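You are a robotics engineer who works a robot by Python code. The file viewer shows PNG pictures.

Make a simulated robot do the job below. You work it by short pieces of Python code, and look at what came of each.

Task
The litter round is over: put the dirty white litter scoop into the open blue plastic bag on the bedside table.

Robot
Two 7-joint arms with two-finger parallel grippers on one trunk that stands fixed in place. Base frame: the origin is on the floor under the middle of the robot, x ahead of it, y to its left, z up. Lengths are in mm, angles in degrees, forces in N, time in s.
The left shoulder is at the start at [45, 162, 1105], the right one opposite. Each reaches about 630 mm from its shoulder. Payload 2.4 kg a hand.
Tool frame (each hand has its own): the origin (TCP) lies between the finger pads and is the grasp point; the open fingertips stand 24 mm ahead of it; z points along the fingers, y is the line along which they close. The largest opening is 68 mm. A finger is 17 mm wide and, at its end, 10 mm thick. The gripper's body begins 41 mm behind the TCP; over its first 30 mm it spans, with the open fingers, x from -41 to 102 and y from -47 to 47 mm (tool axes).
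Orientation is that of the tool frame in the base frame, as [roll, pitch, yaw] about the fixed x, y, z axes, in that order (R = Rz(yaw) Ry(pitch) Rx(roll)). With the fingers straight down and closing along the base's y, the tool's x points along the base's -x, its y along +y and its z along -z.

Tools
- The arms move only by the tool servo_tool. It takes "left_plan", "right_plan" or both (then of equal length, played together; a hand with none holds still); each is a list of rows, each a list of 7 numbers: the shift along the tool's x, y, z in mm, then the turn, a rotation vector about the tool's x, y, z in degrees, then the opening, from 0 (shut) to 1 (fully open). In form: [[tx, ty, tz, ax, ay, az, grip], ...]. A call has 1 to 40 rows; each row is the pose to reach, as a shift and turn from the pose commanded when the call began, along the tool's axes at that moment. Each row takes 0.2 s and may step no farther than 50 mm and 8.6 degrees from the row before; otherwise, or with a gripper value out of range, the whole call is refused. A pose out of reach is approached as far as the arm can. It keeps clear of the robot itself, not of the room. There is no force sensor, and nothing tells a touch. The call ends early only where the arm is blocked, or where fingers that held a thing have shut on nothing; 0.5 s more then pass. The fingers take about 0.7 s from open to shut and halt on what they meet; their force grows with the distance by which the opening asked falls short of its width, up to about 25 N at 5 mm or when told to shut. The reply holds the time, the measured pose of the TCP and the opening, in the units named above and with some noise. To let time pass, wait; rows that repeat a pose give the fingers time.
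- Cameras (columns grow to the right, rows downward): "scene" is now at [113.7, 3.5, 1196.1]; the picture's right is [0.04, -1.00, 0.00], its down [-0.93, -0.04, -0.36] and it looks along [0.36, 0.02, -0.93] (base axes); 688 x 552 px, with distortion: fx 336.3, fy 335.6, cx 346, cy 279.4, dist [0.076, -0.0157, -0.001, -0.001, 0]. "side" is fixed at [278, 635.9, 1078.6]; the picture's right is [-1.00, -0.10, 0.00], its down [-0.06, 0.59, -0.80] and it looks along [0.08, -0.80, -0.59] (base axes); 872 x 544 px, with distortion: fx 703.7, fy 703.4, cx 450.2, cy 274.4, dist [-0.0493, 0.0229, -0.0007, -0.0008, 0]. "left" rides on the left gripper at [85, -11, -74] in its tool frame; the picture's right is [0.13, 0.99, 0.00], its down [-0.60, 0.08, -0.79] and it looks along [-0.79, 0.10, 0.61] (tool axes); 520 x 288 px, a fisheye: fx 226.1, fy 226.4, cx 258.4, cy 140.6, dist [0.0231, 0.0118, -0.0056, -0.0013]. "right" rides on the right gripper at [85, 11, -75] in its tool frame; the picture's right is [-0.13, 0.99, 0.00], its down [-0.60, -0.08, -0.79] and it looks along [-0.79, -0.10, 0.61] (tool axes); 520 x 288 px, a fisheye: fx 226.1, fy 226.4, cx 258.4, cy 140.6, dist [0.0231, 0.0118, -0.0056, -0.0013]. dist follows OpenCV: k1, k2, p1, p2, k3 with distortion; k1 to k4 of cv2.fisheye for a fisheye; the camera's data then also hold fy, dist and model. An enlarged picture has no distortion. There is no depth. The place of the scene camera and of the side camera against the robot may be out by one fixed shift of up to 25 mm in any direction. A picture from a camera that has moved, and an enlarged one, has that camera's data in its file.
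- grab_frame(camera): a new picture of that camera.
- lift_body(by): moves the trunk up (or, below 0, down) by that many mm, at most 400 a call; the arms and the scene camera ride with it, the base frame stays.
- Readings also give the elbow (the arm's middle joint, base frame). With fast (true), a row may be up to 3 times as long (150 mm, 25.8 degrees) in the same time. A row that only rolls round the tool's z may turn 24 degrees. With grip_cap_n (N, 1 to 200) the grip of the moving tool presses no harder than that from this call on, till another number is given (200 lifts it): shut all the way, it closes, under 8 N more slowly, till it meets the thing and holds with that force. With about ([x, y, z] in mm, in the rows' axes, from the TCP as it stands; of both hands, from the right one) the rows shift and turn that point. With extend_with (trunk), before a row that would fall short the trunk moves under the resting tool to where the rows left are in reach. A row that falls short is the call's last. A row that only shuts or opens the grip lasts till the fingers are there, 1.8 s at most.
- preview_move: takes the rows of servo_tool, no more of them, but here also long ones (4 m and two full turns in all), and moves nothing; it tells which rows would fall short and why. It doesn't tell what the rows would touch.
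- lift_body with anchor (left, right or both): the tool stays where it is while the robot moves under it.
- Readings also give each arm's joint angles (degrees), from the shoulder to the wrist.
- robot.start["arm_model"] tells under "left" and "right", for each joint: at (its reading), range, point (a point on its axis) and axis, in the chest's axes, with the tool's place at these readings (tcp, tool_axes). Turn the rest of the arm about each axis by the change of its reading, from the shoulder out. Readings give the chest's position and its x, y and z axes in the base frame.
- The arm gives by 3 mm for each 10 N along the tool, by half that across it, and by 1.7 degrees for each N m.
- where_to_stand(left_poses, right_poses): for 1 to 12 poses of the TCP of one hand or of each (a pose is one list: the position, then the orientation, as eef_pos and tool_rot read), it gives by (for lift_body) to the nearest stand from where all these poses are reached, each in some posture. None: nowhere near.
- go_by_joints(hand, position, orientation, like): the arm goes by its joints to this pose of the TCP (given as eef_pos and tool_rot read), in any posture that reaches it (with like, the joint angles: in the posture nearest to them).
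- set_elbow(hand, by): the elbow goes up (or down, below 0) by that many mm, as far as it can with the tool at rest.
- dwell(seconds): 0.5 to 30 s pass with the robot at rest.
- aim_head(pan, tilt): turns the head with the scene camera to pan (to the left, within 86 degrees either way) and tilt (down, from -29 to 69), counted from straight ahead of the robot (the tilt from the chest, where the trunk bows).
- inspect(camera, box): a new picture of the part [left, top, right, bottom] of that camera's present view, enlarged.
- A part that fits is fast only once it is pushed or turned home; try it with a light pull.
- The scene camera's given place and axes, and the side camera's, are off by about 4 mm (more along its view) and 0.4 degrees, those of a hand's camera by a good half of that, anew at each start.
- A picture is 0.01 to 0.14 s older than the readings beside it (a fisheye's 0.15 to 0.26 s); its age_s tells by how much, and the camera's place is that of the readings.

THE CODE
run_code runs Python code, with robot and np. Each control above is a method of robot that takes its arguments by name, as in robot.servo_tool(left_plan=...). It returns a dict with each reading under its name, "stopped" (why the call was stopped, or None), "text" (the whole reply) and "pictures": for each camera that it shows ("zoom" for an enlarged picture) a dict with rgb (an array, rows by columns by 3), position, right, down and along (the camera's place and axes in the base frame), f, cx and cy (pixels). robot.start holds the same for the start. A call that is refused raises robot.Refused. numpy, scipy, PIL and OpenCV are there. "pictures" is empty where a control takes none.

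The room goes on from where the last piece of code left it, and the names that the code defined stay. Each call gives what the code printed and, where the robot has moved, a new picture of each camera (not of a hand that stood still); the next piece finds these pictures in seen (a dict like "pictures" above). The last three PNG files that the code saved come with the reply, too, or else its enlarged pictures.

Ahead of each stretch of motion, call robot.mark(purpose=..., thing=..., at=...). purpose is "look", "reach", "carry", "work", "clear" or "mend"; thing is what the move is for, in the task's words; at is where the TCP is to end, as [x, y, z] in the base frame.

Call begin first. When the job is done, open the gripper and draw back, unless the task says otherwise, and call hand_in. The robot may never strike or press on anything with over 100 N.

Request:
begin()

```text
The code runs in /workdir/runs/start0.
time_s: 0.0
left_eef_pos: [259.1, 199.2, 758.6]
left_tool_rot: [-180.0, -0.1, -180.0]
left_gripper_width: 68.0
left_joint angles: [-1.5, 9.0, 3.3, 118.9, 10.1, -111.5, 1.6]
left_elbow: [41.6, 203.5, 867.2]
right_eef_pos: [225.4, -22.5, 761.3]
right_tool_rot: [-179.9, 0.0, 180.0]
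right_gripper_width: 68.0
right_joint angles: [25.8, 20.7, -63.2, 116.6, 27.9, -105.4, 69.9]
right_elbow: [135.6, -223.0, 891.8]
trunk travel left (down, up): [-320.0, 530.0]
chest position: [29.4, 1.1, 1107.0]
chest axes: [[0.9944, -0.0003, -0.1056], [0.0002, 1.0, -0.0005], [0.1056, 0.0005, 0.9944]]
head pan, tilt: [2.5, 68.8]
at 0 s; pictures: scene, right, left, side
```

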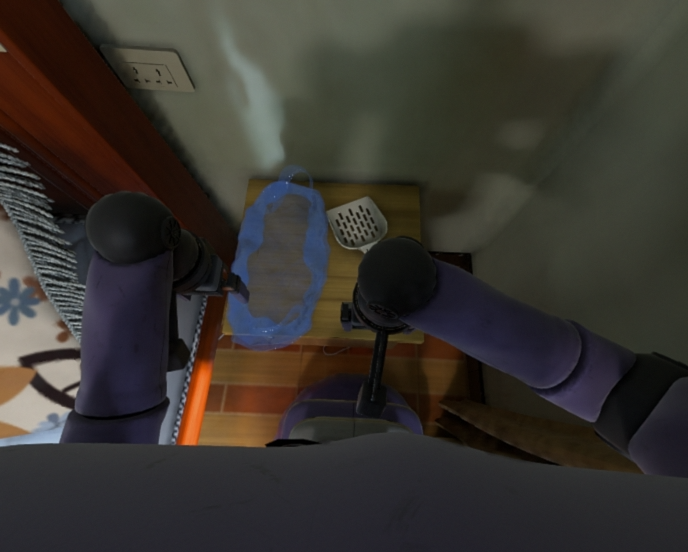

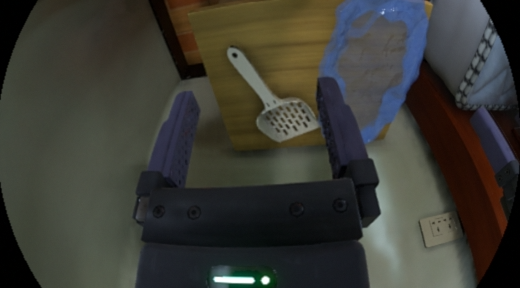

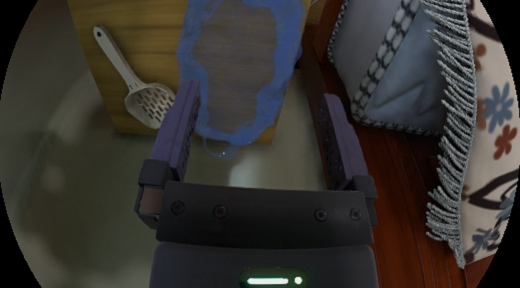

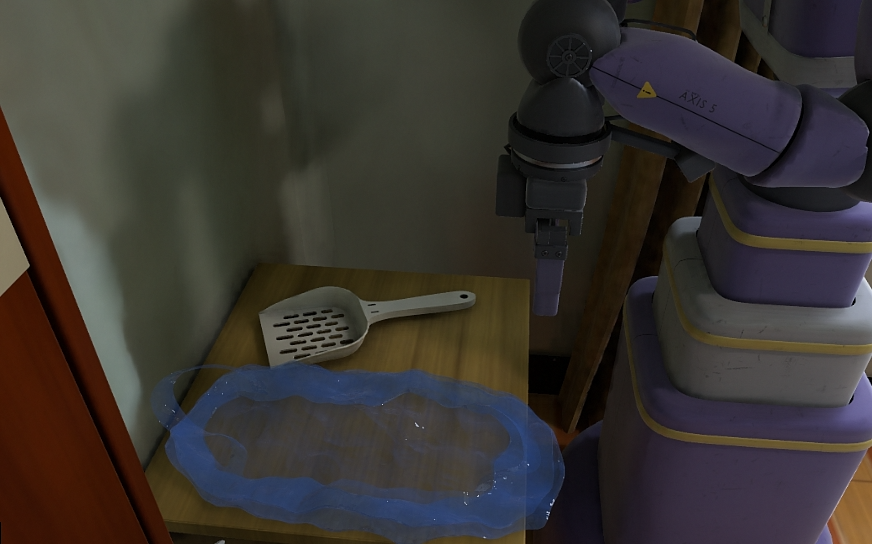

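```python
import cv2, json
from PIL import Image
S=robot.start
print(S.keys())
for k,p in S['pictures'].items():
    print(k,{a:(b if a!='rgb' else b.shape) for a,b in p.items()})
print(S['arm_model'])
z1=robot.inspect(camera='side',box=[240,250,500,400])
z2=robot.inspect(camera='side',box=[130,330,590,544])
z3=robot.inspect(camera='scene',box=[210,150,440,370])
```

```text
dict_keys(['stopped', 'text', 'time_s', 'left_eef_pos', 'left_tool_rot', 'left_gripper_width', 'left_joint angles', 'left_elbow', 'right_eef_pos', 'right_tool_rot', 'right_gripper_width', 'right_joint angles', 'right_elbow', 'trunk travel left (down, up)', 'chest position', 'chest axes', 'head pan, tilt', 'pictures', 'arm_model'])
scene {'position': array([ 113.7,    3.5, 1196.1]), 'right': array([ 4.330e-02, -9.991e-01,  4.000e-04]), 'down': array([-0.9323, -0.0406, -0.3593]), 'along': array([ 0.359 ,  0.0152, -0.9332]), 'f': 336.3, 'cx': 346.0, 'cy': 279.4, 'fy': 335.6, 'dist': array([ 0.076 , -0.0157, -0.001 , -0.001 ,  0.    ]), 'model': 'radial', 'age_s': 0.044, 'rgb': (552, 688, 3)}
right {'position': array([140.9, -13.4, 835. ]), 'right': array([ 1.314e-01,  9.913e-01, -9.000e-04]), 'down': array([ 0.6044, -0.0794,  0.7927]), 'along': array([ 0.7857, -0.1046, -0.6097]), 'f': 226.1, 'cx': 258.4, 'cy': 140.6, 'fy': 226.4, 'dist': array([ 0.0231,  0.0118, -0.0056, -0.0013]), 'model': 'fisheye', 'age_s': 0.205, 'rgb': (288, 520, 3)}
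left {'position': array([173.2, 189.7, 832.1]), 'right': array([-1.286e-01,  9.916e-01, -4.000e-04]), 'down': array([0.605 , 0.0787, 0.7923]), 'along': array([ 0.7858,  0.1017, -0.6101]), 'f': 226.1, 'cx': 258.4, 'cy': 140.6, 'fy': 226.4, 'dist': array([ 0.0231,  0.0118, -0.0056, -0.0013]), 'model': 'fisheye', 'age_s': 0.203, 'rgb': (288, 520, 3)}
side {'position': array([ 278. ,  635.9, 1078.6]), 'right': array([-0.9953, -0.0972,  0.    ]), 'down': array([-0.0577,  0.5916, -0.8042]), 'along': array([ 0.0781, -0.8004, -0.5944]), 'f': 703.7, 'cx': 450.2, 'cy': 274.4, 'fy': 703.4, 'dist': array([-0.0493,  0.0229, -0.0007, -0.0008,  0.    ]), 'model': 'radial', 'age_s': 0.124, 'rgb': (544, 872, 3)}
{'left': {'at': [-1.46, 9.05, 3.27, 118.85, 10.08, -111.52, 1.63], 'range': [[-66.0, 170.0], [-23.0, 147.0], [-147.0, 147.0], [2.0, 144.0], [-164.0, 164.0], [-115.0, 115.0], [-172.0, 172.0]], 'point': [[16.4, 100.5, 0.1], [16.4, 161.7, 0.1], [14.8, 173.0, -70.7], [37.3, 200.9, -236.4], [111.9, 203.3, -226.3], [244.8, 199.3, -156.6], [250.7, 199.3, -211.2]], 'axis': [[0.0001, -1.0, -0.0005], [0.9998, 0.0001, -0.0223], [0.0221, -0.1578, 0.9872], [0.0536, -0.9859, -0.1588], [-0.885, 0.0267, -0.4648], [-0.0282, -0.9996, -0.0038], [-0.1076, -0.0007, 0.9942]], 'slides': [False, False, False, False, False, False, False], 'tcp': [262.7, 199.4, -321.6], 'tool_axes': [[-0.9942, 0.0, -0.1076], [0.0, 1.0, 0.0007], [0.1076, 0.0007, -0.9942]]}, 'right': {'at': [25.84, 20.7, -63.23, 116.63, 27.95, -105.41, 69.87], 'range': [[-66.0, 170.0], [-23.0, 147.0], [-147.0, 147.0], [2.0, 144.0], [-164.0, 164.0], [-115.0, 115.0], [-172.0, 172.0]], 'point': [[16.4, -101.7, 0.0], [16.4, -162.8, 0.0], [45.9, -188.2, -60.4], [128.8, -225.4, -203.4], [166.1, -159.9, -202.9], [211.4, -24.1, -157.8], [217.4, -24.1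, -212.5]], 'axis': [[0.0001, -1.0, -0.0005], [-0.8986, 0.0002, -0.4388], [0.4105, -0.3531, -0.8407], [0.7325, -0.4215, 0.5346], [0.3016, 0.9049, 0.3003], [0.9331, -0.3448, 0.102], [0.1087, 0.0, -0.9941]], 'slides': [False, False, False, False, False, False, False], 'tcp': [229.5, -24.0, -322.8], 'tool_axes': [[-0.9941, 0.0007, -0.1087], [0.0007, 1.0, 0.0001], [0.1087, 0.0, -0.9941]]}}
at 0 s; pictures: 002_zoom.png, 003_zoom.png, 004_zoom.png
```

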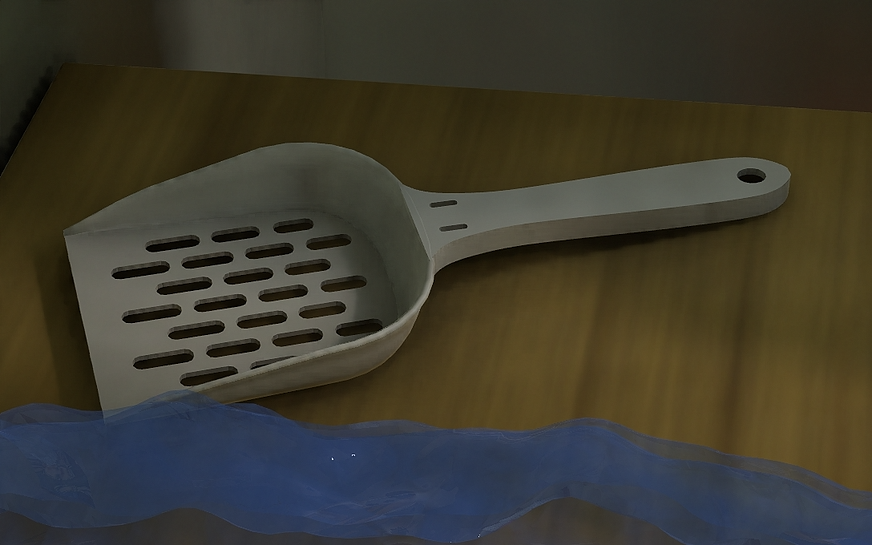

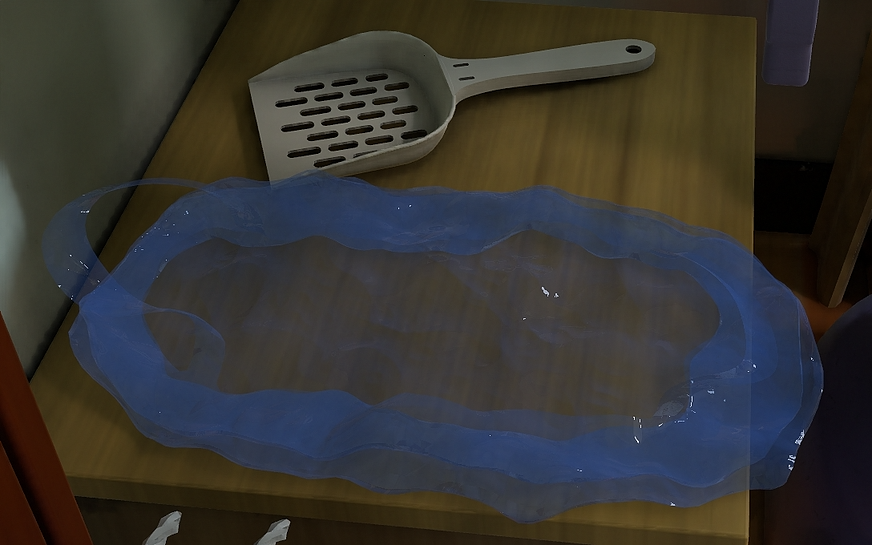

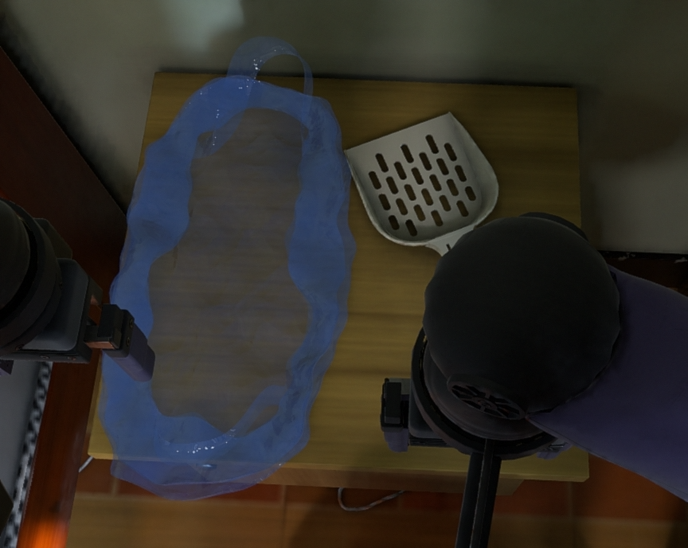

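```python
z4=robot.inspect(camera='right',box=[205,30,345,155])
z5=robot.inspect(camera='left',box=[70,10,210,150])
z6=robot.inspect(camera='right',box=[300,0,450,160])
for z in (z1,z2,z3,z4,z5,z6):
    p=z['pictures']['zoom']
    print({a:(b if a!='rgb' else b.shape) for a,b in p.items()})
```

```text
{'position': array([ 278. ,  635.9, 1078.6]), 'right': array([-0.9953, -0.0972,  0.    ]), 'down': array([-0.0577,  0.5916, -0.8042]), 'along': array([ 0.0781, -0.8004, -0.5944]), 'f': 2349.1, 'cx': 705.2, 'cy': 102.2, 'age_s': 0.124, 'rgb': (545, 872, 3)}
{'position': array([ 278. ,  635.9, 1078.6]), 'right': array([-0.9953, -0.0972,  0.    ]), 'down': array([-0.0577,  0.5916, -0.8042]), 'along': array([ 0.0781, -0.8004, -0.5944]), 'f': 1316.6, 'cx': 607.7, 'cy': 8.2, 'age_s': 0.124, 'rgb': (545, 872, 3)}
{'position': array([ 113.7,    3.5, 1196.1]), 'right': array([ 4.330e-02, -9.991e-01,  4.000e-04]), 'down': array([-0.9323, -0.0406, -0.3593]), 'along': array([ 0.359 ,  0.0152, -0.9332]), 'f': 843.2, 'cx': 394.9, 'cy': 321.1, 'age_s': 0.044, 'rgb': (548, 688, 3)}
{'position': array([140.9, -13.4, 835. ]), 'right': array([ 1.314e-01,  9.913e-01, -9.000e-04]), 'down': array([ 0.6044, -0.0794,  0.7927]), 'along': array([ 0.7857, -0.1046, -0.6097]), 'f': 747.3, 'cx': 194.3, 'cy': 442.4, 'age_s': 0.205, 'rgb': (520, 520, 3)}
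{'position': array([173.2, 189.7, 832.1]), 'right': array([-1.286e-01,  9.916e-01, -4.000e-04]), 'down': array([0.605 , 0.0787, 0.7923]), 'along': array([ 0.7858,  0.1017, -0.6101]), 'f': 506.6, 'cx': 629.9, 'cy': 464.4, 'age_s': 0.203, 'rgb': (520, 520, 3)}
{'position': array([140.9, -13.4, 835. ]), 'right': array([ 1.314e-01,  9.913e-01, -9.000e-04]), 'down': array([ 0.6044, -0.0794,  0.7927]), 'along': array([ 0.7857, -0.1046, -0.6097]), 'f': 460.3, 'cx': -86.0, 'cy': 456.2, 'age_s': 0.205, 'rgb': (520, 520, 3)}
at 0 s; pictures: 005_zoom.png, 006_zoom.png, 007_zoom.png
```

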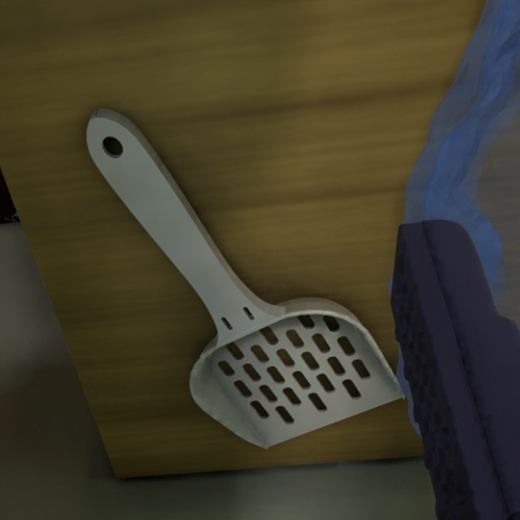

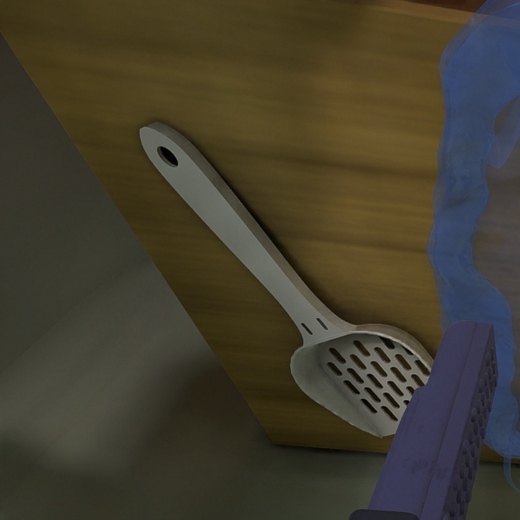

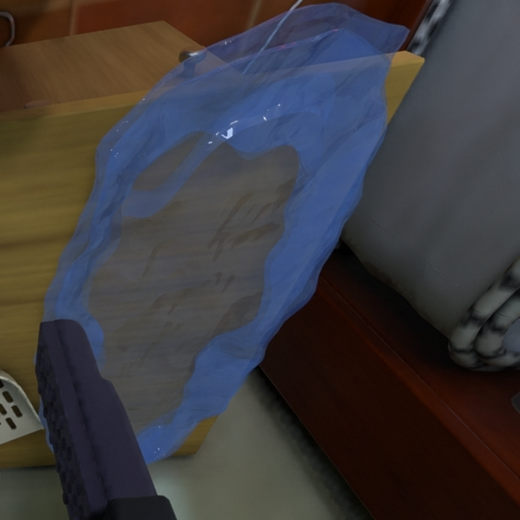

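```python
def ray(p,u,v):
    x=(u-p['cx'])/p['f']; y=(v-p['cy'])/p.get('fy',p['f'])
    if 'dist' in p and p.get('model'):
        K=np.array([[p['f'],0,p['cx']],[0,p['fy'],p['cy']],[0,0,1]])
        pt=np.array([[[u,v]]],float)
        if p['model']=='fisheye': x,y=cv2.fisheye.undistortPoints(pt,K,np.array(p['dist']))[0,0]
        else: x,y=cv2.undistortPoints(pt,K,np.array(p['dist']))[0,0]
    d=x*np.array(p['right'])+y*np.array(p['down'])+np.array(p['along'])
    return np.array(p['position'],float),d/np.linalg.norm(d)
def tri(obs):
    A=np.zeros((3,3));b=np.zeros(3);rs=[ray(*o) for o in obs]
    for o,d in rs:
        M=np.eye(3)-np.outer(d,d);A+=M;b+=M@o
    X=np.linalg.solve(A,b)
    return X.round(1),[round(float(np.linalg.norm(np.cross(X-o,d))),1) for o,d in rs]
def onz(p,u,v,z):
    o,d=ray(p,u,v); return (o+d*(z-o[2])/d[2]).round(1)
def proj(p,X):
    X=np.atleast_2d(np.array(X,float))-np.array(p['position'])
    c=np.stack([X@p['right'],X@p['down'],X@p['along']],1)
    K=np.array([[p['f'],0,p['cx']],[0,p.get('fy',p['f']),p['cy']],[0,0,1]])
    if p.get('model')=='fisheye':
        return cv2.fisheye.projectPoints(c[None],np.zeros(3),np.zeros(3),K,np.array(p['dist']))[0].reshape(-1,2)
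    return cv2.projectPoints(c,np.zeros(3),np.zeros(3),K,np.array(p.get('dist',np.zeros(5))))[0].reshape(-1,2)
Z1,Z2,Z3,Z4,Z5,Z6=[z['pictures']['zoom'] for z in (z1,z2,z3,z4,z5,z6)]
P=S['pictures']
pts={'hole':[(Z4,113,146.5),(Z5,168,156),(Z1,751.5,176)],
'slotR':[(Z4,226.5,323),(Z5,307,329),(Z1,443.5,204)],
'slotL':[(Z4,249,313),(Z5,322.5,324),(Z1,453.5,228)],
'lipR':[(Z4,267,447),(Z5,381,437),(Z1,65,234),(Z3,450,112)],
'lipL':[(Z4,404,397),(Z1,105,420),(Z3,346,151)],
'tabFR':[(Z4,117,477),(Z5,274,444),(Z1,62,63),(Z3,576,88)],
}
for k,o in pts.items():
    print(k,'all',tri(o),'first2',tri(o[:2]))
    if len(o)>3: print('   fixed', tri(o[2:]))
print('tabNL',tri([(Z6,425,58),(Z3,89,457),(Z2,749,540)]))
print('tabNR',tri([(Z2,755,17),(Z3,588,476),(P['right'],189,13)]))
```

```text
hole all (array([330.6, -73.4, 509.4]), [4.4, 9.8, 6.7]) first2 (array([344.3, -82.6, 482.3]), [0.2, 0.2])
slotR all (array([442. , -30.6, 520.2]), [4.9, 9.6, 7.2]) first2 (array([462.2, -36.2, 495.1]), [0.5, 0.5])
slotL all (array([435.6, -17.2, 520.4]), [4.9, 9.5, 7.1]) first2 (array([455.1, -21.8, 495.7]), [0.4, 0.4])
lipR all (array([592. , -21.3, 501.5]), [6.2, 11.8, 8.5, 11.2]) first2 (array([609. , -18.5, 482.8]), [0.6, 0.6])
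   fixed (array([591.8, -28.5, 508. ]), [4.4, 4.4])
lipL all (array([542.8,  71.9, 506.2]), [7.7, 1.9, 7.2]) first2 (array([538.1,  74.7, 507.1]), [3.9, 3.9])
tabFR all (array([ 637.1, -147.7,  486.9]), [7.3, 11.9, 10.0, 10.6]) first2 (array([ 654.7, -148.7,  468.2]), [0.9, 0.9])
   fixed (array([ 634.9, -153.7,  495.8]), [3.7, 3.7])
tabNL (array([248.3, 268.8, 490.8]), [1.0, 3.0, 3.8])
tabNR (array([ 247.7, -143.1,  498.5]), [2.5, 8.4, 8.6])
at 0 s; pictures: none, as the robot has not moved
```

```python
from scipy.optimize import least_squares
from scipy.spatial.transform import Rotation as Rot
pts['tabNL']=[(Z6,425,58),(Z3,89,457)]
pts['tabNR']=[(Z2,755,17),(Z3,588,476),(P['right'],189,13)]
def camname(p):
    for k in P:
        if np.allclose(P[k]['position'],p['position']): return k
names=['left','right','scene','side']
def corr(p,c,name=None):
    name=name or camname(p)
    i=names.index(name); dp=c[6*i:6*i+3].copy(); R=Rot.from_rotvec(np.radians(c[6*i+3:6*i+6])).as_matrix()
    if i>=2: dp+=c[24:27]
    q=dict(p); q['position']=np.array(p['position'])+dp
    for a in ('right','down','along'): q[a]=R@np.array(p[a])
    return q
def ba(pts):
    keys=list(pts)
    x0=np.concatenate([np.zeros(27)]+[tri(pts[k])[0] for k in keys])
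    def res(x):
        c=x[:27]; r=[]
        for i in range(4):
            s=(2,0.2) if i<2 else (4,0.35)
            r+=list(c[6*i:6*i+3]/s[0])+list(c[6*i+3:6*i+6]/s[1])
        r+=list(c[24:27]/14)
        for j,k in enumerate(keys):
            X=x[27+3*j:30+3*j]
            for p,u,v in pts[k]:
                o,d=ray(corr(p,c),u,v)
                r+=list(np.cross(X-o,d)/1.0)
        return np.array(r)
    s=least_squares(res,x0,loss='soft_l1')
    c=s.x[:27]
    print(c[:24].reshape(4,6).round(2),c[24:].round(1))
    for j,k in enumerate(keys):
        print(k,tri([(corr(p,c),u,v) for p,u,v in pts[k]]))
    return c
C=ba(pts)
z7=robot.inspect(camera='left',box=[165,0,335,170]);Z7=z7['pictures']['zoom']
z8=robot.inspect(camera='side',box=[470,200,630,330]);Z8=z8['pictures']['zoom']
z9=robot.inspect(camera='scene',box=[200,245,280,320]);Z9=z9['pictures']['zoom']
```

```text
[[-0.38 -1.25  0.1  -0.06  0.03 -0.04]
 [ 0.26  0.96  0.06  0.   -0.09  0.1 ]
 [-1.42 -0.39 -0.89 -0.01  0.32 -0.12]
 [ 2.05  1.24  0.24  0.18 -0.05  0.07]] [ 6.5 13.7 -9.2]
hole (array([341.2, -79.9, 488.3]), [0.5, 0.2, 0.4])
slotR (array([455.9, -33.8, 502.2]), [0.4, 0.4, 0.5])
slotL (array([449.3, -19.8, 502.4]), [0.4, 0.2, 0.4])
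lipR (array([601.4, -16.9, 489.4]), [0.4, 0.1, 0.4, 0.8])
lipL (array([554.1,  81.6, 490.2]), [0.3, 0.4, 0.5])
tabFR (array([ 645.5, -144.3,  475.8]), [0.5, 0.2, 0.5, 0.2])
tabNL (array([253.4, 280.9, 478.3]), [0.4, 0.4])
tabNR (array([ 254.2, -140.7,  477.2]), [0.8, 0.5, 1.1])
at 0 s; pictures: 008_zoom.png, 009_zoom.png, 010_zoom.png
```

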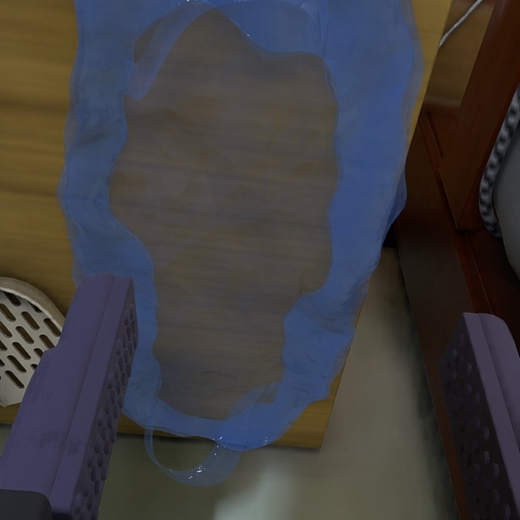

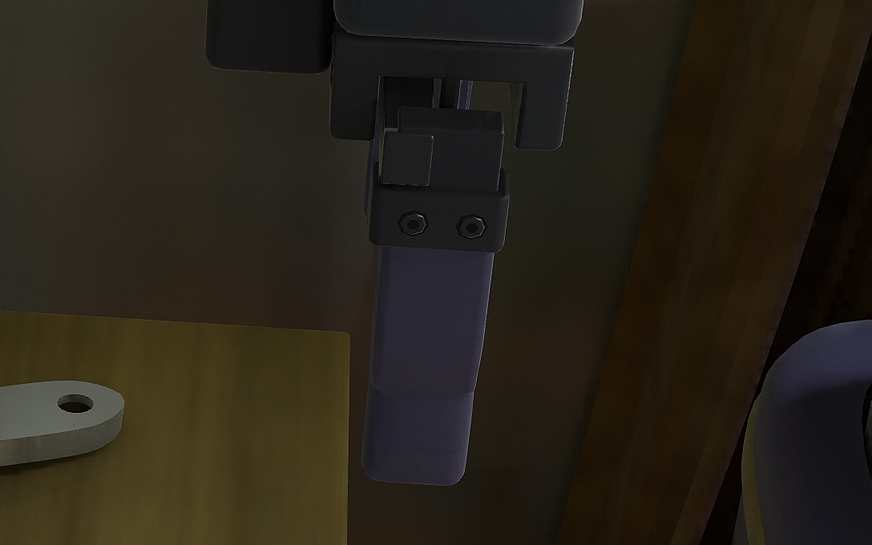

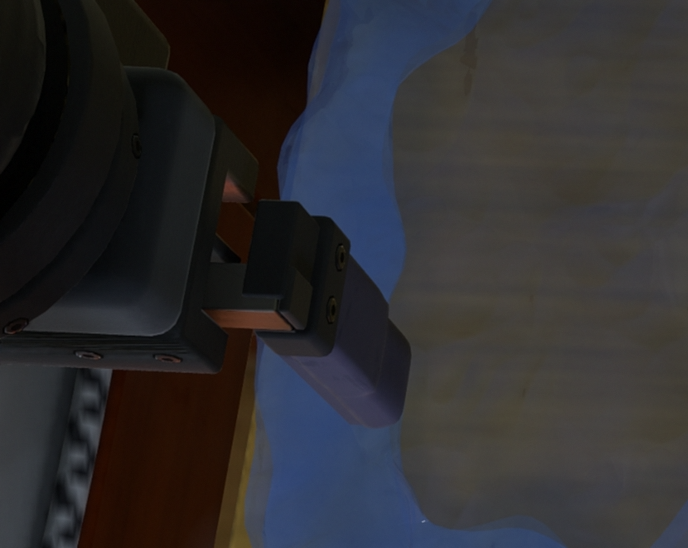

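```python
for p,X in ((Z8,[[225.4-8.5,21.5,737.3],[225.4+8.5,21.5,737.3],[225.4,11.5,737.3]]),(Z9,[[259.1-8.5,155.2,734.6],[259.1+8.5,155.2,734.6],[259.1-8.5,165.2,734.6]])):
    print(proj(p,X).round(0).tolist(),proj(corr(p,C),X).round(0).tolist())
def ortho(p,z,x0=200,x1=700,y0=-180,y1=340,s=1.5):
    xs=np.arange(x1,x0,-1/s);ys=np.arange(y1,y0,-1/s)
    Y,X=np.meshgrid(ys,xs)
    uv=proj(p,np.stack([X.ravel(),Y.ravel(),np.full(X.size,z)],1)).astype(np.float32)
    im=cv2.remap(np.ascontiguousarray(p['rgb']),uv[:,0].reshape(X.shape),uv[:,1].reshape(X.shape),cv2.INTER_CUBIC)
    im=np.clip(im.astype(float)*1.6,0,255).astype(np.uint8)
    for x in range(int(np.ceil(x0/50))*50,x1,50):
        v=int((x1-x)*s);cv2.line(im,(0,v),(im.shape[1],v),(200,200,200),1);cv2.putText(im,str(x),(2,v-2),0,0.4,(255,255,0),1)
    for y in range(int(np.ceil(y0/50))*50,y1,50):
        u=int((y1-y)*s);cv2.line(im,(u,0),(u,im.shape[0]),(200,200,200),1);cv2.putText(im,str(y),(u+2,12),0,0.4,(255,255,0),1)
    return im
for z in (490,515,540):
    Image.fromarray(np.hstack([ortho(corr(p,C),z,y0=40,y1=320,s=1.3) for p in (Z3,Z2,Z7,Z6)])).save(f'o{z}.png')
```

```text
[[531.0, -52.0], [458.0, -56.0], [493.0, -75.0]] [[574.0, -125.0], [501.0, -128.0], [536.0, -146.0]]
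[[367.0, 414.0], [380.0, 333.0], [316.0, 412.0]] [[416.0, 414.0], [428.0, 330.0], [364.0, 412.0]]
at 0 s; pictures: o490.png, o515.png, o540.png
```

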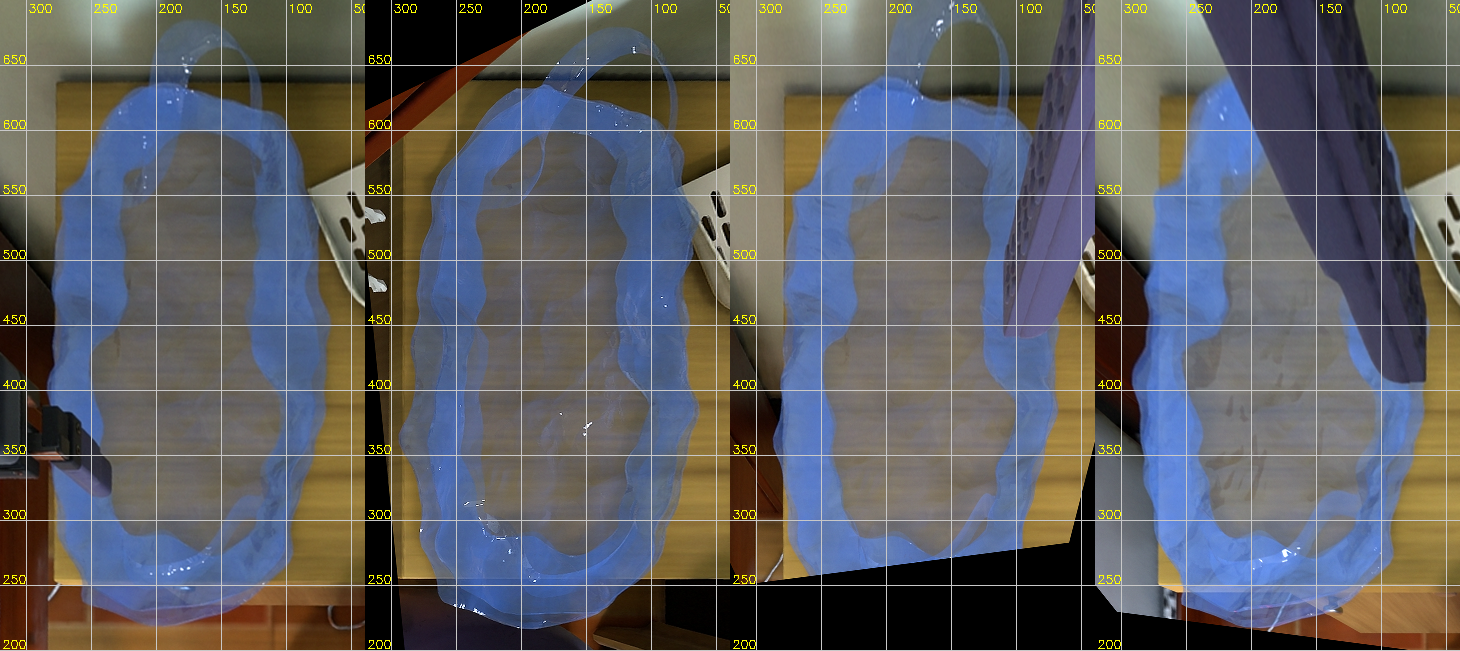

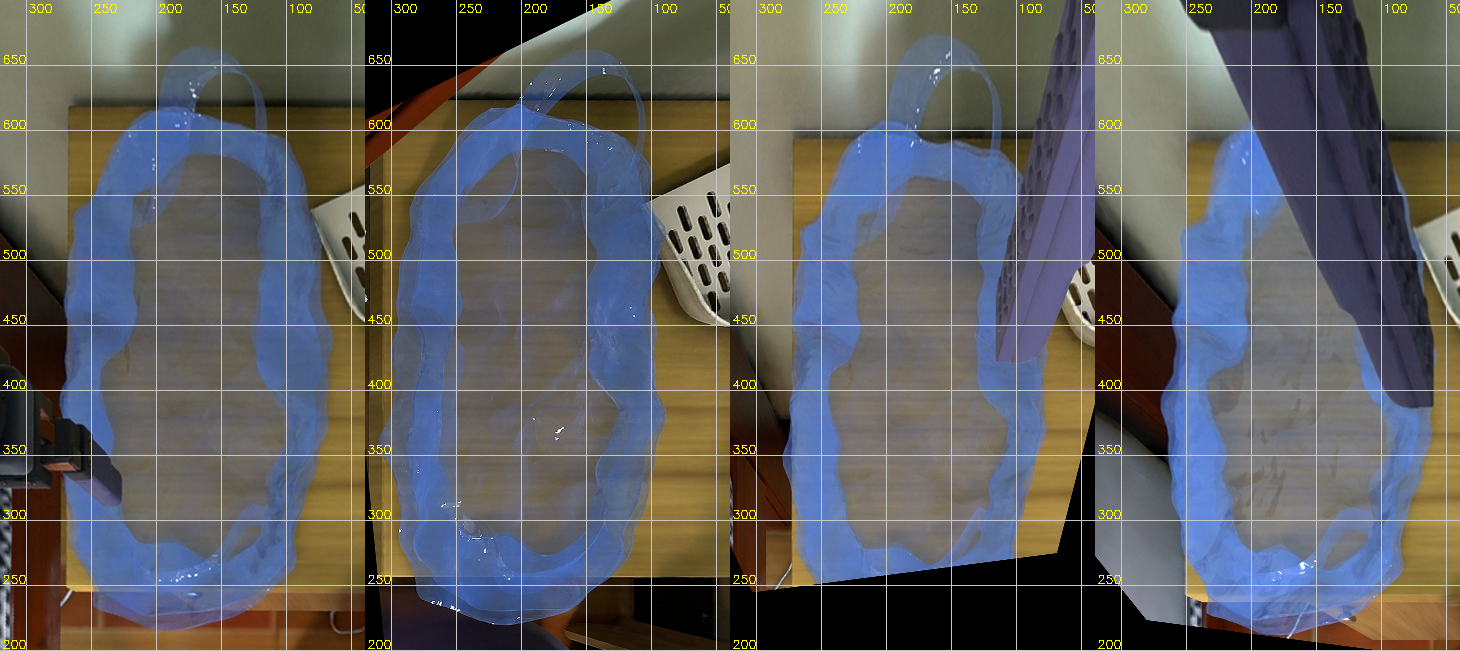

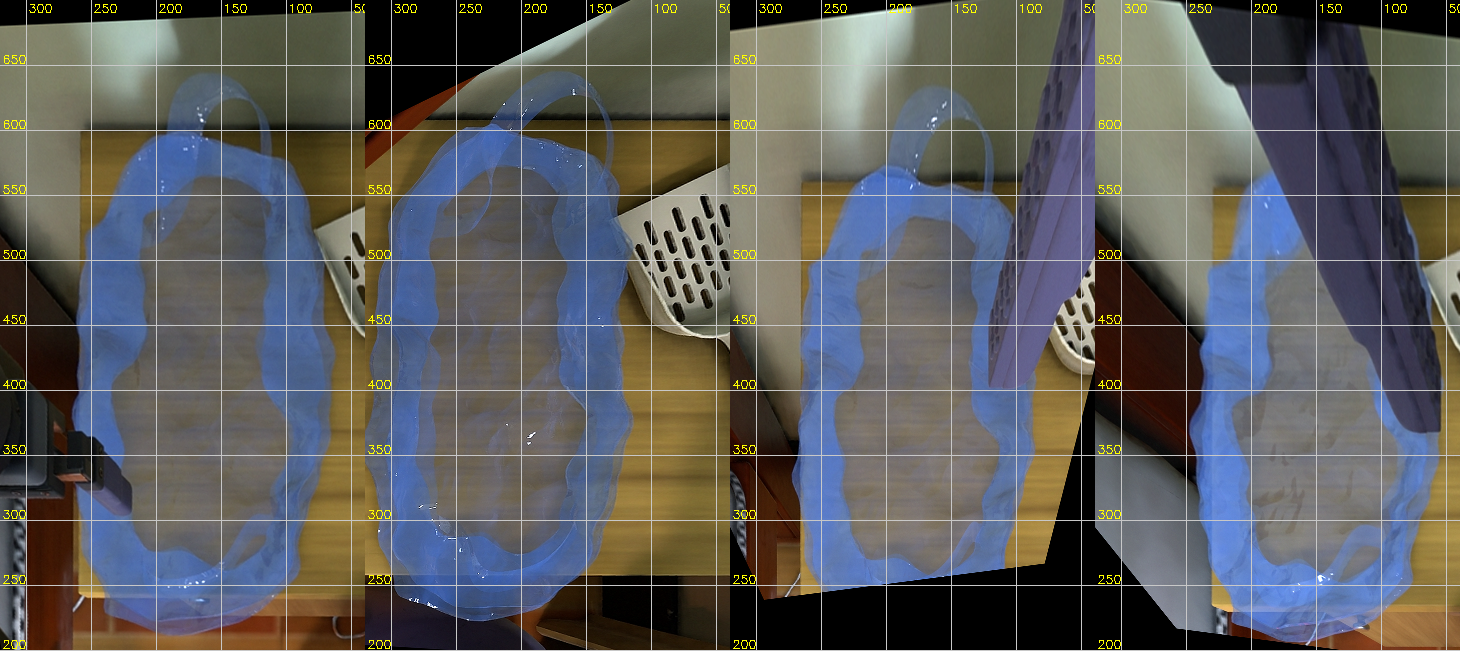

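```python
X=[[259.1-8.5,243.2,734.6],[259.1+8.5,243.2,734.6]]
print(proj(Z8,X).round(0).tolist(),proj(corr(Z8,C),X).round(0).tolist())
def zoom(cam,box,name=None,g=1.7):
    p=robot.inspect(camera=cam,box=box)['pictures']['zoom']
    if name: Image.fromarray(np.clip(p['rgb'].astype(float)*g,0,255).astype(np.uint8)).save(name)
    return p
A1=zoom('side',[140,350,380,530],'a1.png')
A2=zoom('side',[340,355,580,544],'a2.png')
A3=zoom('scene',[225,160,345,265],'a3.png')
```

```text
[[390.0, 573.0], [293.0, 567.0]] [[446.0, 473.0], [350.0, 467.0]]
at 0 s; pictures: a1.png, a2.png, a3.png
```

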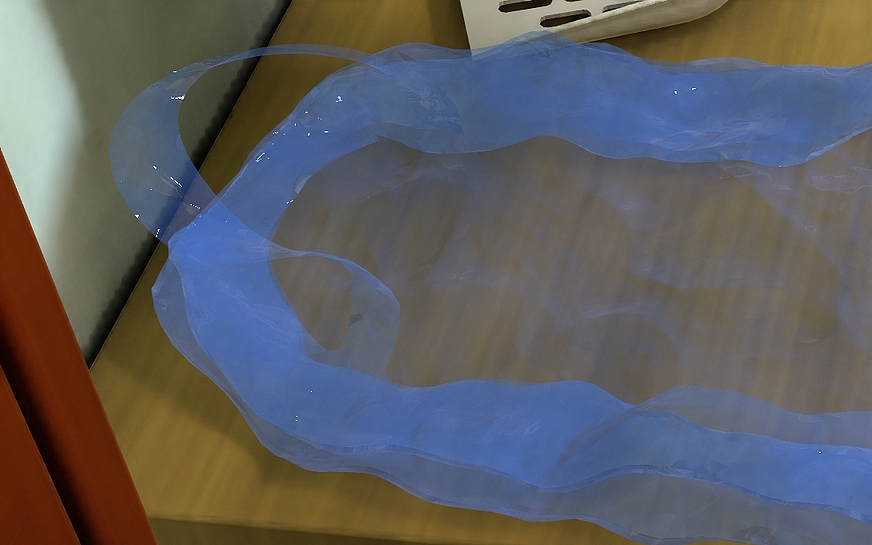

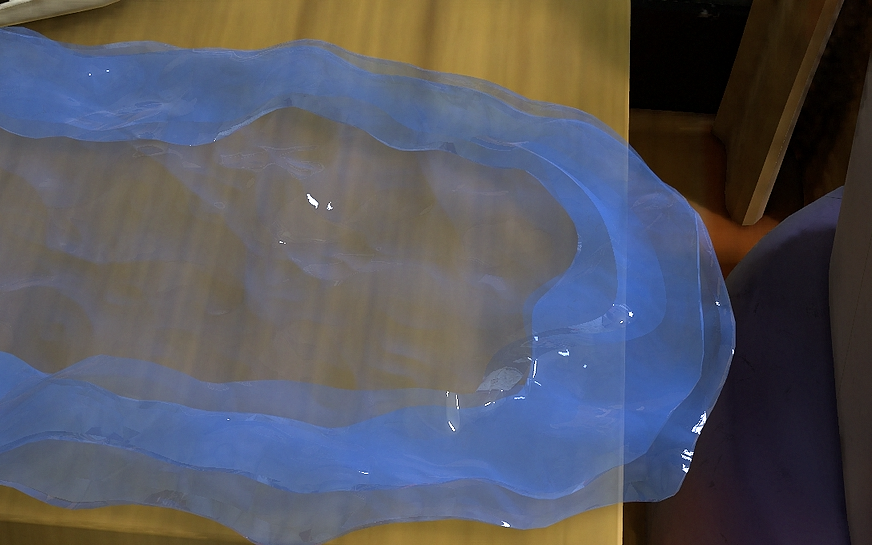

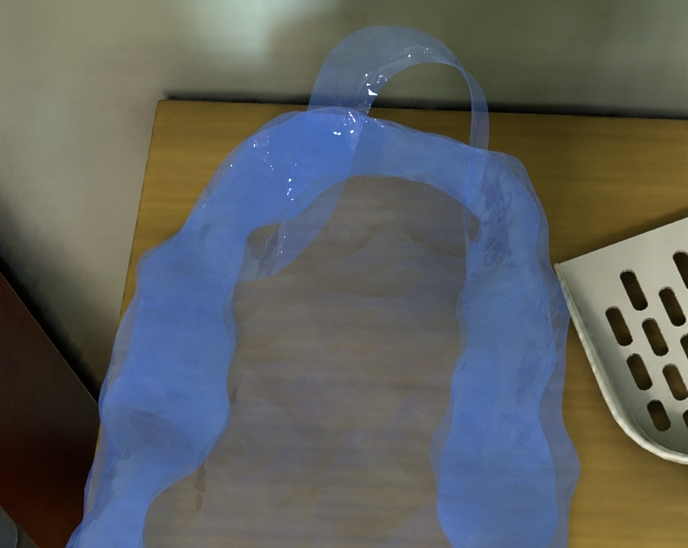

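```python
def pose(pos,yaw,tilt=0):
    R=Rot.from_euler('z',yaw,degrees=True)*Rot.from_euler('y',-tilt,degrees=True)*Rot.from_euler('xyz',[180,0,180],degrees=True)
    return [float(v) for v in pos]+[round(float(a),2) for a in R.as_euler('xyz',degrees=True)]
for tilt in (0,7,12):
    ps=[pose([418,-43,505],25.4,tilt),pose([418,-43,580],25.4,tilt),pose([395,176,580],0,tilt),pose([395,176,507],0,tilt)]
    print(tilt,ps[0],Rot.from_euler('xyz',ps[0][3:],degrees=True).as_matrix()[:,2].round(2))
    print(' L',robot.where_to_stand(left_poses=ps)['text'])
    print(' R',robot.where_to_stand(right_poses=ps)['text'])
Image.fromarray(np.hstack([ortho(corr(p,C),497,x0=300,x1=630,y0=-120,y1=110,s=2.2) for p in (Z4,Z5,Z1)])).save('h.png')
A4=zoom('scene',[305,185,400,260],'a4.png')
```

```text
0 [418.0, -43.0, 505.0, 180.0, 0.0, -154.6] [-0.  0. -1.]
 L by: -300.0
 R by: None
7 [418.0, -43.0, 505.0, 180.0, 7.0, -154.6] [ 0.11  0.05 -0.99]
 L by: -300.0
 R by: None
12 [418.0, -43.0, 505.0, 180.0, 12.0, -154.6] [ 0.19  0.09 -0.98]
 L by: -300.0
 R by: None
at 0 s; pictures: scene, side, h.png, a4.png
```

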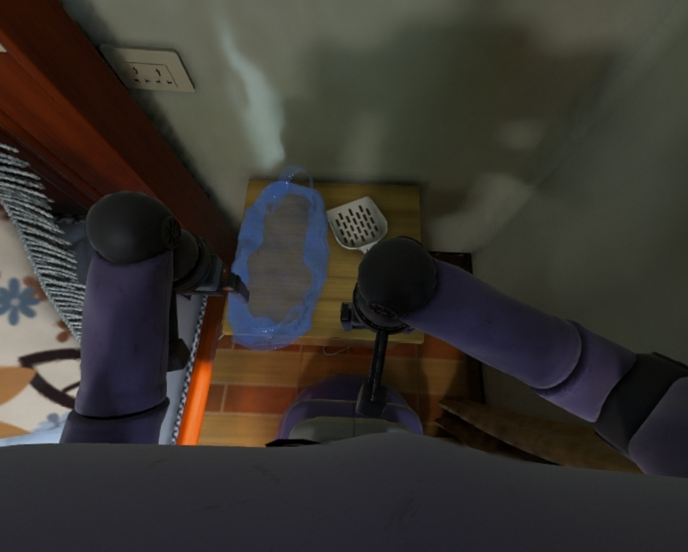

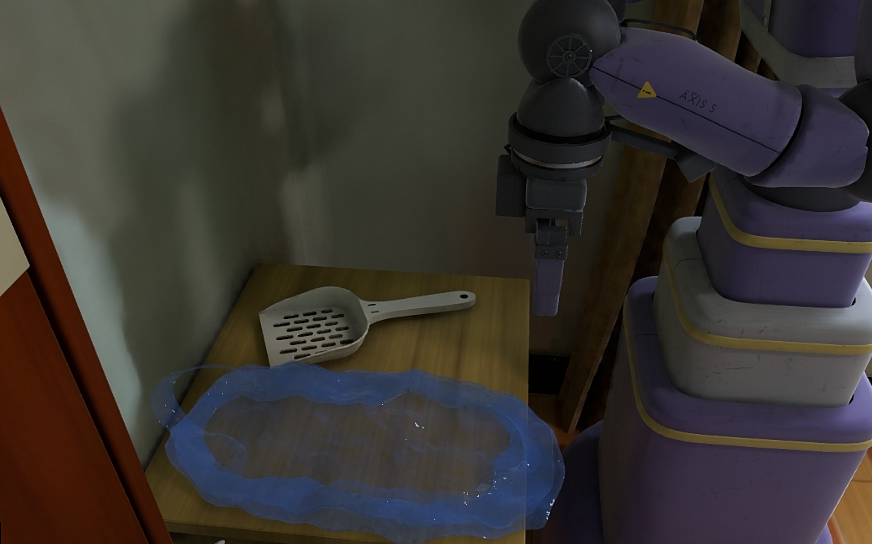

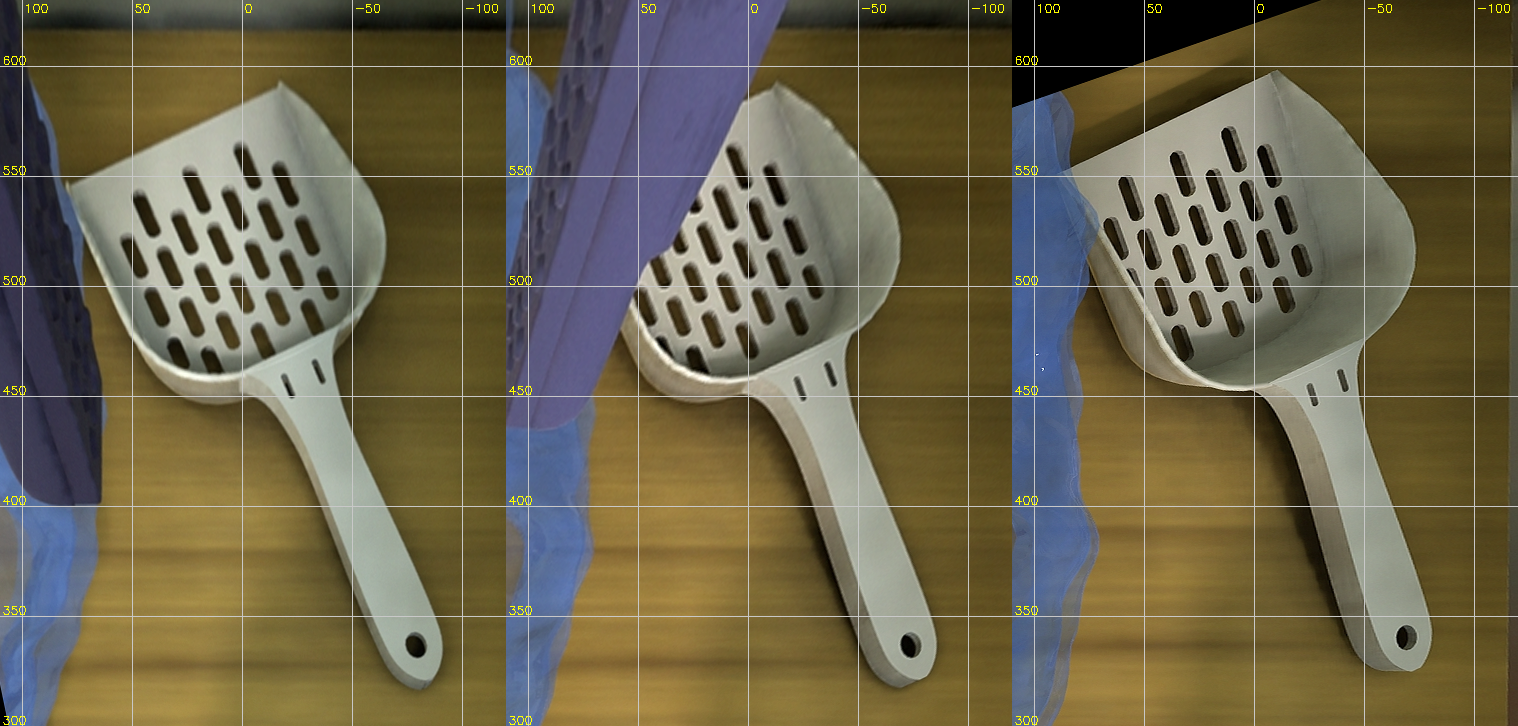

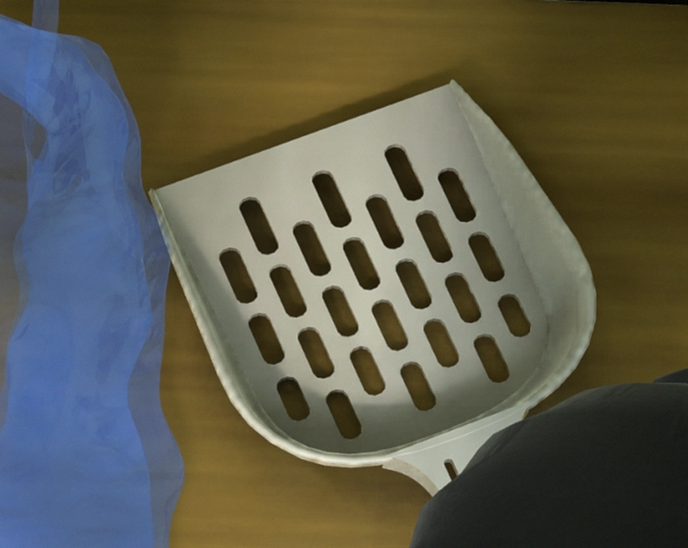

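```python
from scipy.spatial.transform import Slerp
def Rof(p): return Rot.from_euler('xyz',p[3:6],degrees=True)
def rel(cur,tgt,g):
    R0=Rof(cur); t=R0.inv().apply(np.array(tgt[:3])-np.array(cur[:3])); r=(R0.inv()*Rof(tgt)).as_rotvec(degrees=True)
    return [round(float(v),2) for v in list(t)+list(r)]+[float(g)]
curL=list(S['left_eef_pos'])+list(S['left_tool_rot'])
curR=list(S['right_eef_pos'])+list(S['right_tool_rot'])
for tilt in (0,8):
  for z in (720,750,780,810,850):
    r=robot.preview_move(left_plan=[rel(curL,pose([400,100,(z+760)/2],12,tilt/2),1),rel(curL,pose([415,-44,z],25.4,tilt),1)])
    print(tilt,z,r['text'])
sc=corr(P['scene'],C); sd=corr(P['side'],C)
print('floor corner',onz(sc,470,253,80),onz(sc,483,400,80))
for p in ([418,-43,505],[400,-52,505],[385,-59,503]):
    print(p,robot.where_to_stand(left_poses=[pose(p,25.4,8)])['text'],robot.where_to_stand(right_poses=[pose(p,25.4,8)])['text'])
print(robot.preview_move(left_plan=[rel(curL,pose([415,-44,505],25.4,8),1)])['text'])
```

```text
0 720 left hand would fall short: row 2 (row 2: joint 2 at its end (1 is at the shoulder); short by 21.0 mm and 2.0 degrees; the last pose is in reach with the trunk moved by -100.0 mm; with extend_with the robot looks for a place from which the rows are in reach)
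0 750 every row is in reach
0 780 every row is in reach
0 810 every row is in reach
0 850 every row is in reach
8 720 every row is in reach
8 750 every row is in reach
8 780 every row is in reach
8 810 every row is in reach
8 850 every row is in reach
floor corner [ 656.9 -406.9   80. ] [ 161.  -399.7   80. ]
[418, -43, 505] by: -300.0 by: -300.0
[400, -52, 505] by: -300.0 by: -300.0
[385, -59, 503] by: -300.0 by: -300.0
left hand would fall short: row 1 (row 1: the arm is stretched; short by 149.0 mm and 10.0 degrees; the last pose is in reach with the trunk moved by -250.0 mm; with extend_with the robot looks for a place from which the rows are in reach)
at 0 s; pictures: scene, side
```

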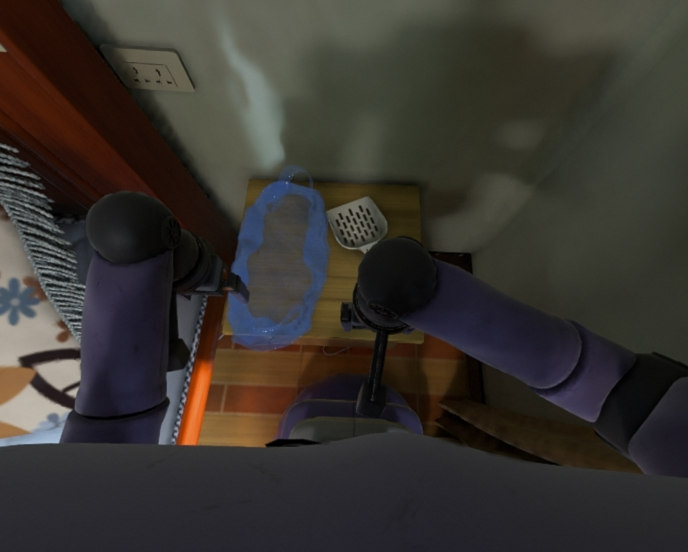

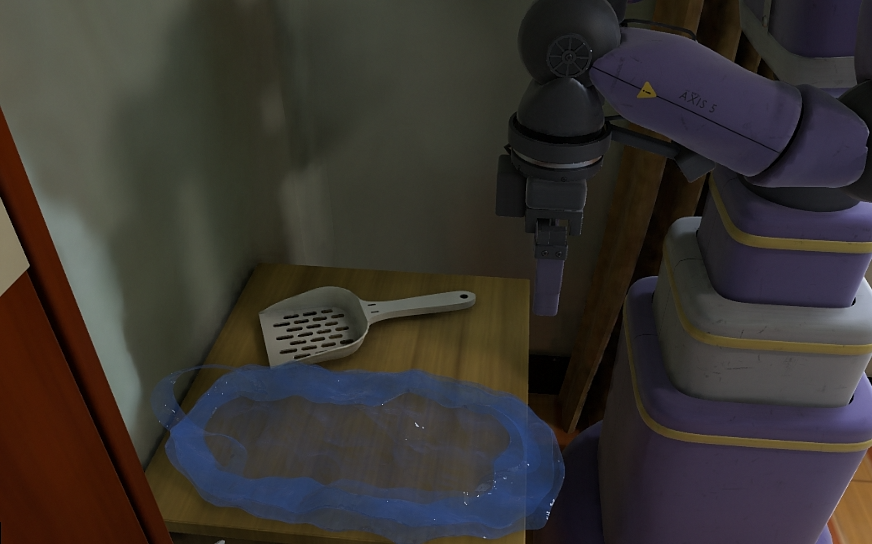

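```python
B1=zoom('scene',[410,330,688,500],'b1.png',3)
B2=zoom('side',[520,0,872,460],'b2.png',2.5)
for y in (-200,-250,-300,-350,-400):
    out=[]
    for (u,v) in ((570,425),(640,160),(680,20)):
        o,d=ray(sd,u,v);X=o+d*(y-o[1])/d[1];out.append((X.round(0).tolist(),proj(sc,X).round(0).tolist()))
    print(y,out)
```

```text
-200 [([159.0, -200.0, 117.0], [[419.0, 397.0]]), ([120.0, -200.0, 640.0], [[492.0, 415.0]]), ([101.0, -200.0, 823.0], [[574.0, 441.0]])]
-250 [([152.0, -250.0, 61.0], [[432.0, 401.0]]), ([110.0, -250.0, 614.0], [[520.0, 424.0]]), ([91.0, -250.0, 808.0], [[622.0, 456.0]])]
-300 [([144.0, -300.0, 5.0], [[444.0, 404.0]]), ([100.0, -300.0, 589.0], [[546.0, 432.0]]), ([80.0, -300.0, 794.0], [[668.0, 471.0]])]
-350 [([137.0, -350.0, -51.0], [[454.0, 408.0]]), ([90.0, -350.0, 564.0], [[571.0, 440.0]]), ([69.0, -350.0, 779.0], [[713.0, 485.0]])]
-400 [([129.0, -400.0, -107.0], [[464.0, 411.0]]), ([81.0, -400.0, 538.0], [[594.0, 447.0]]), ([58.0, -400.0, 765.0], [[755.0, 498.0]])]
at 0 s; pictures: b1.png, b2.png
```

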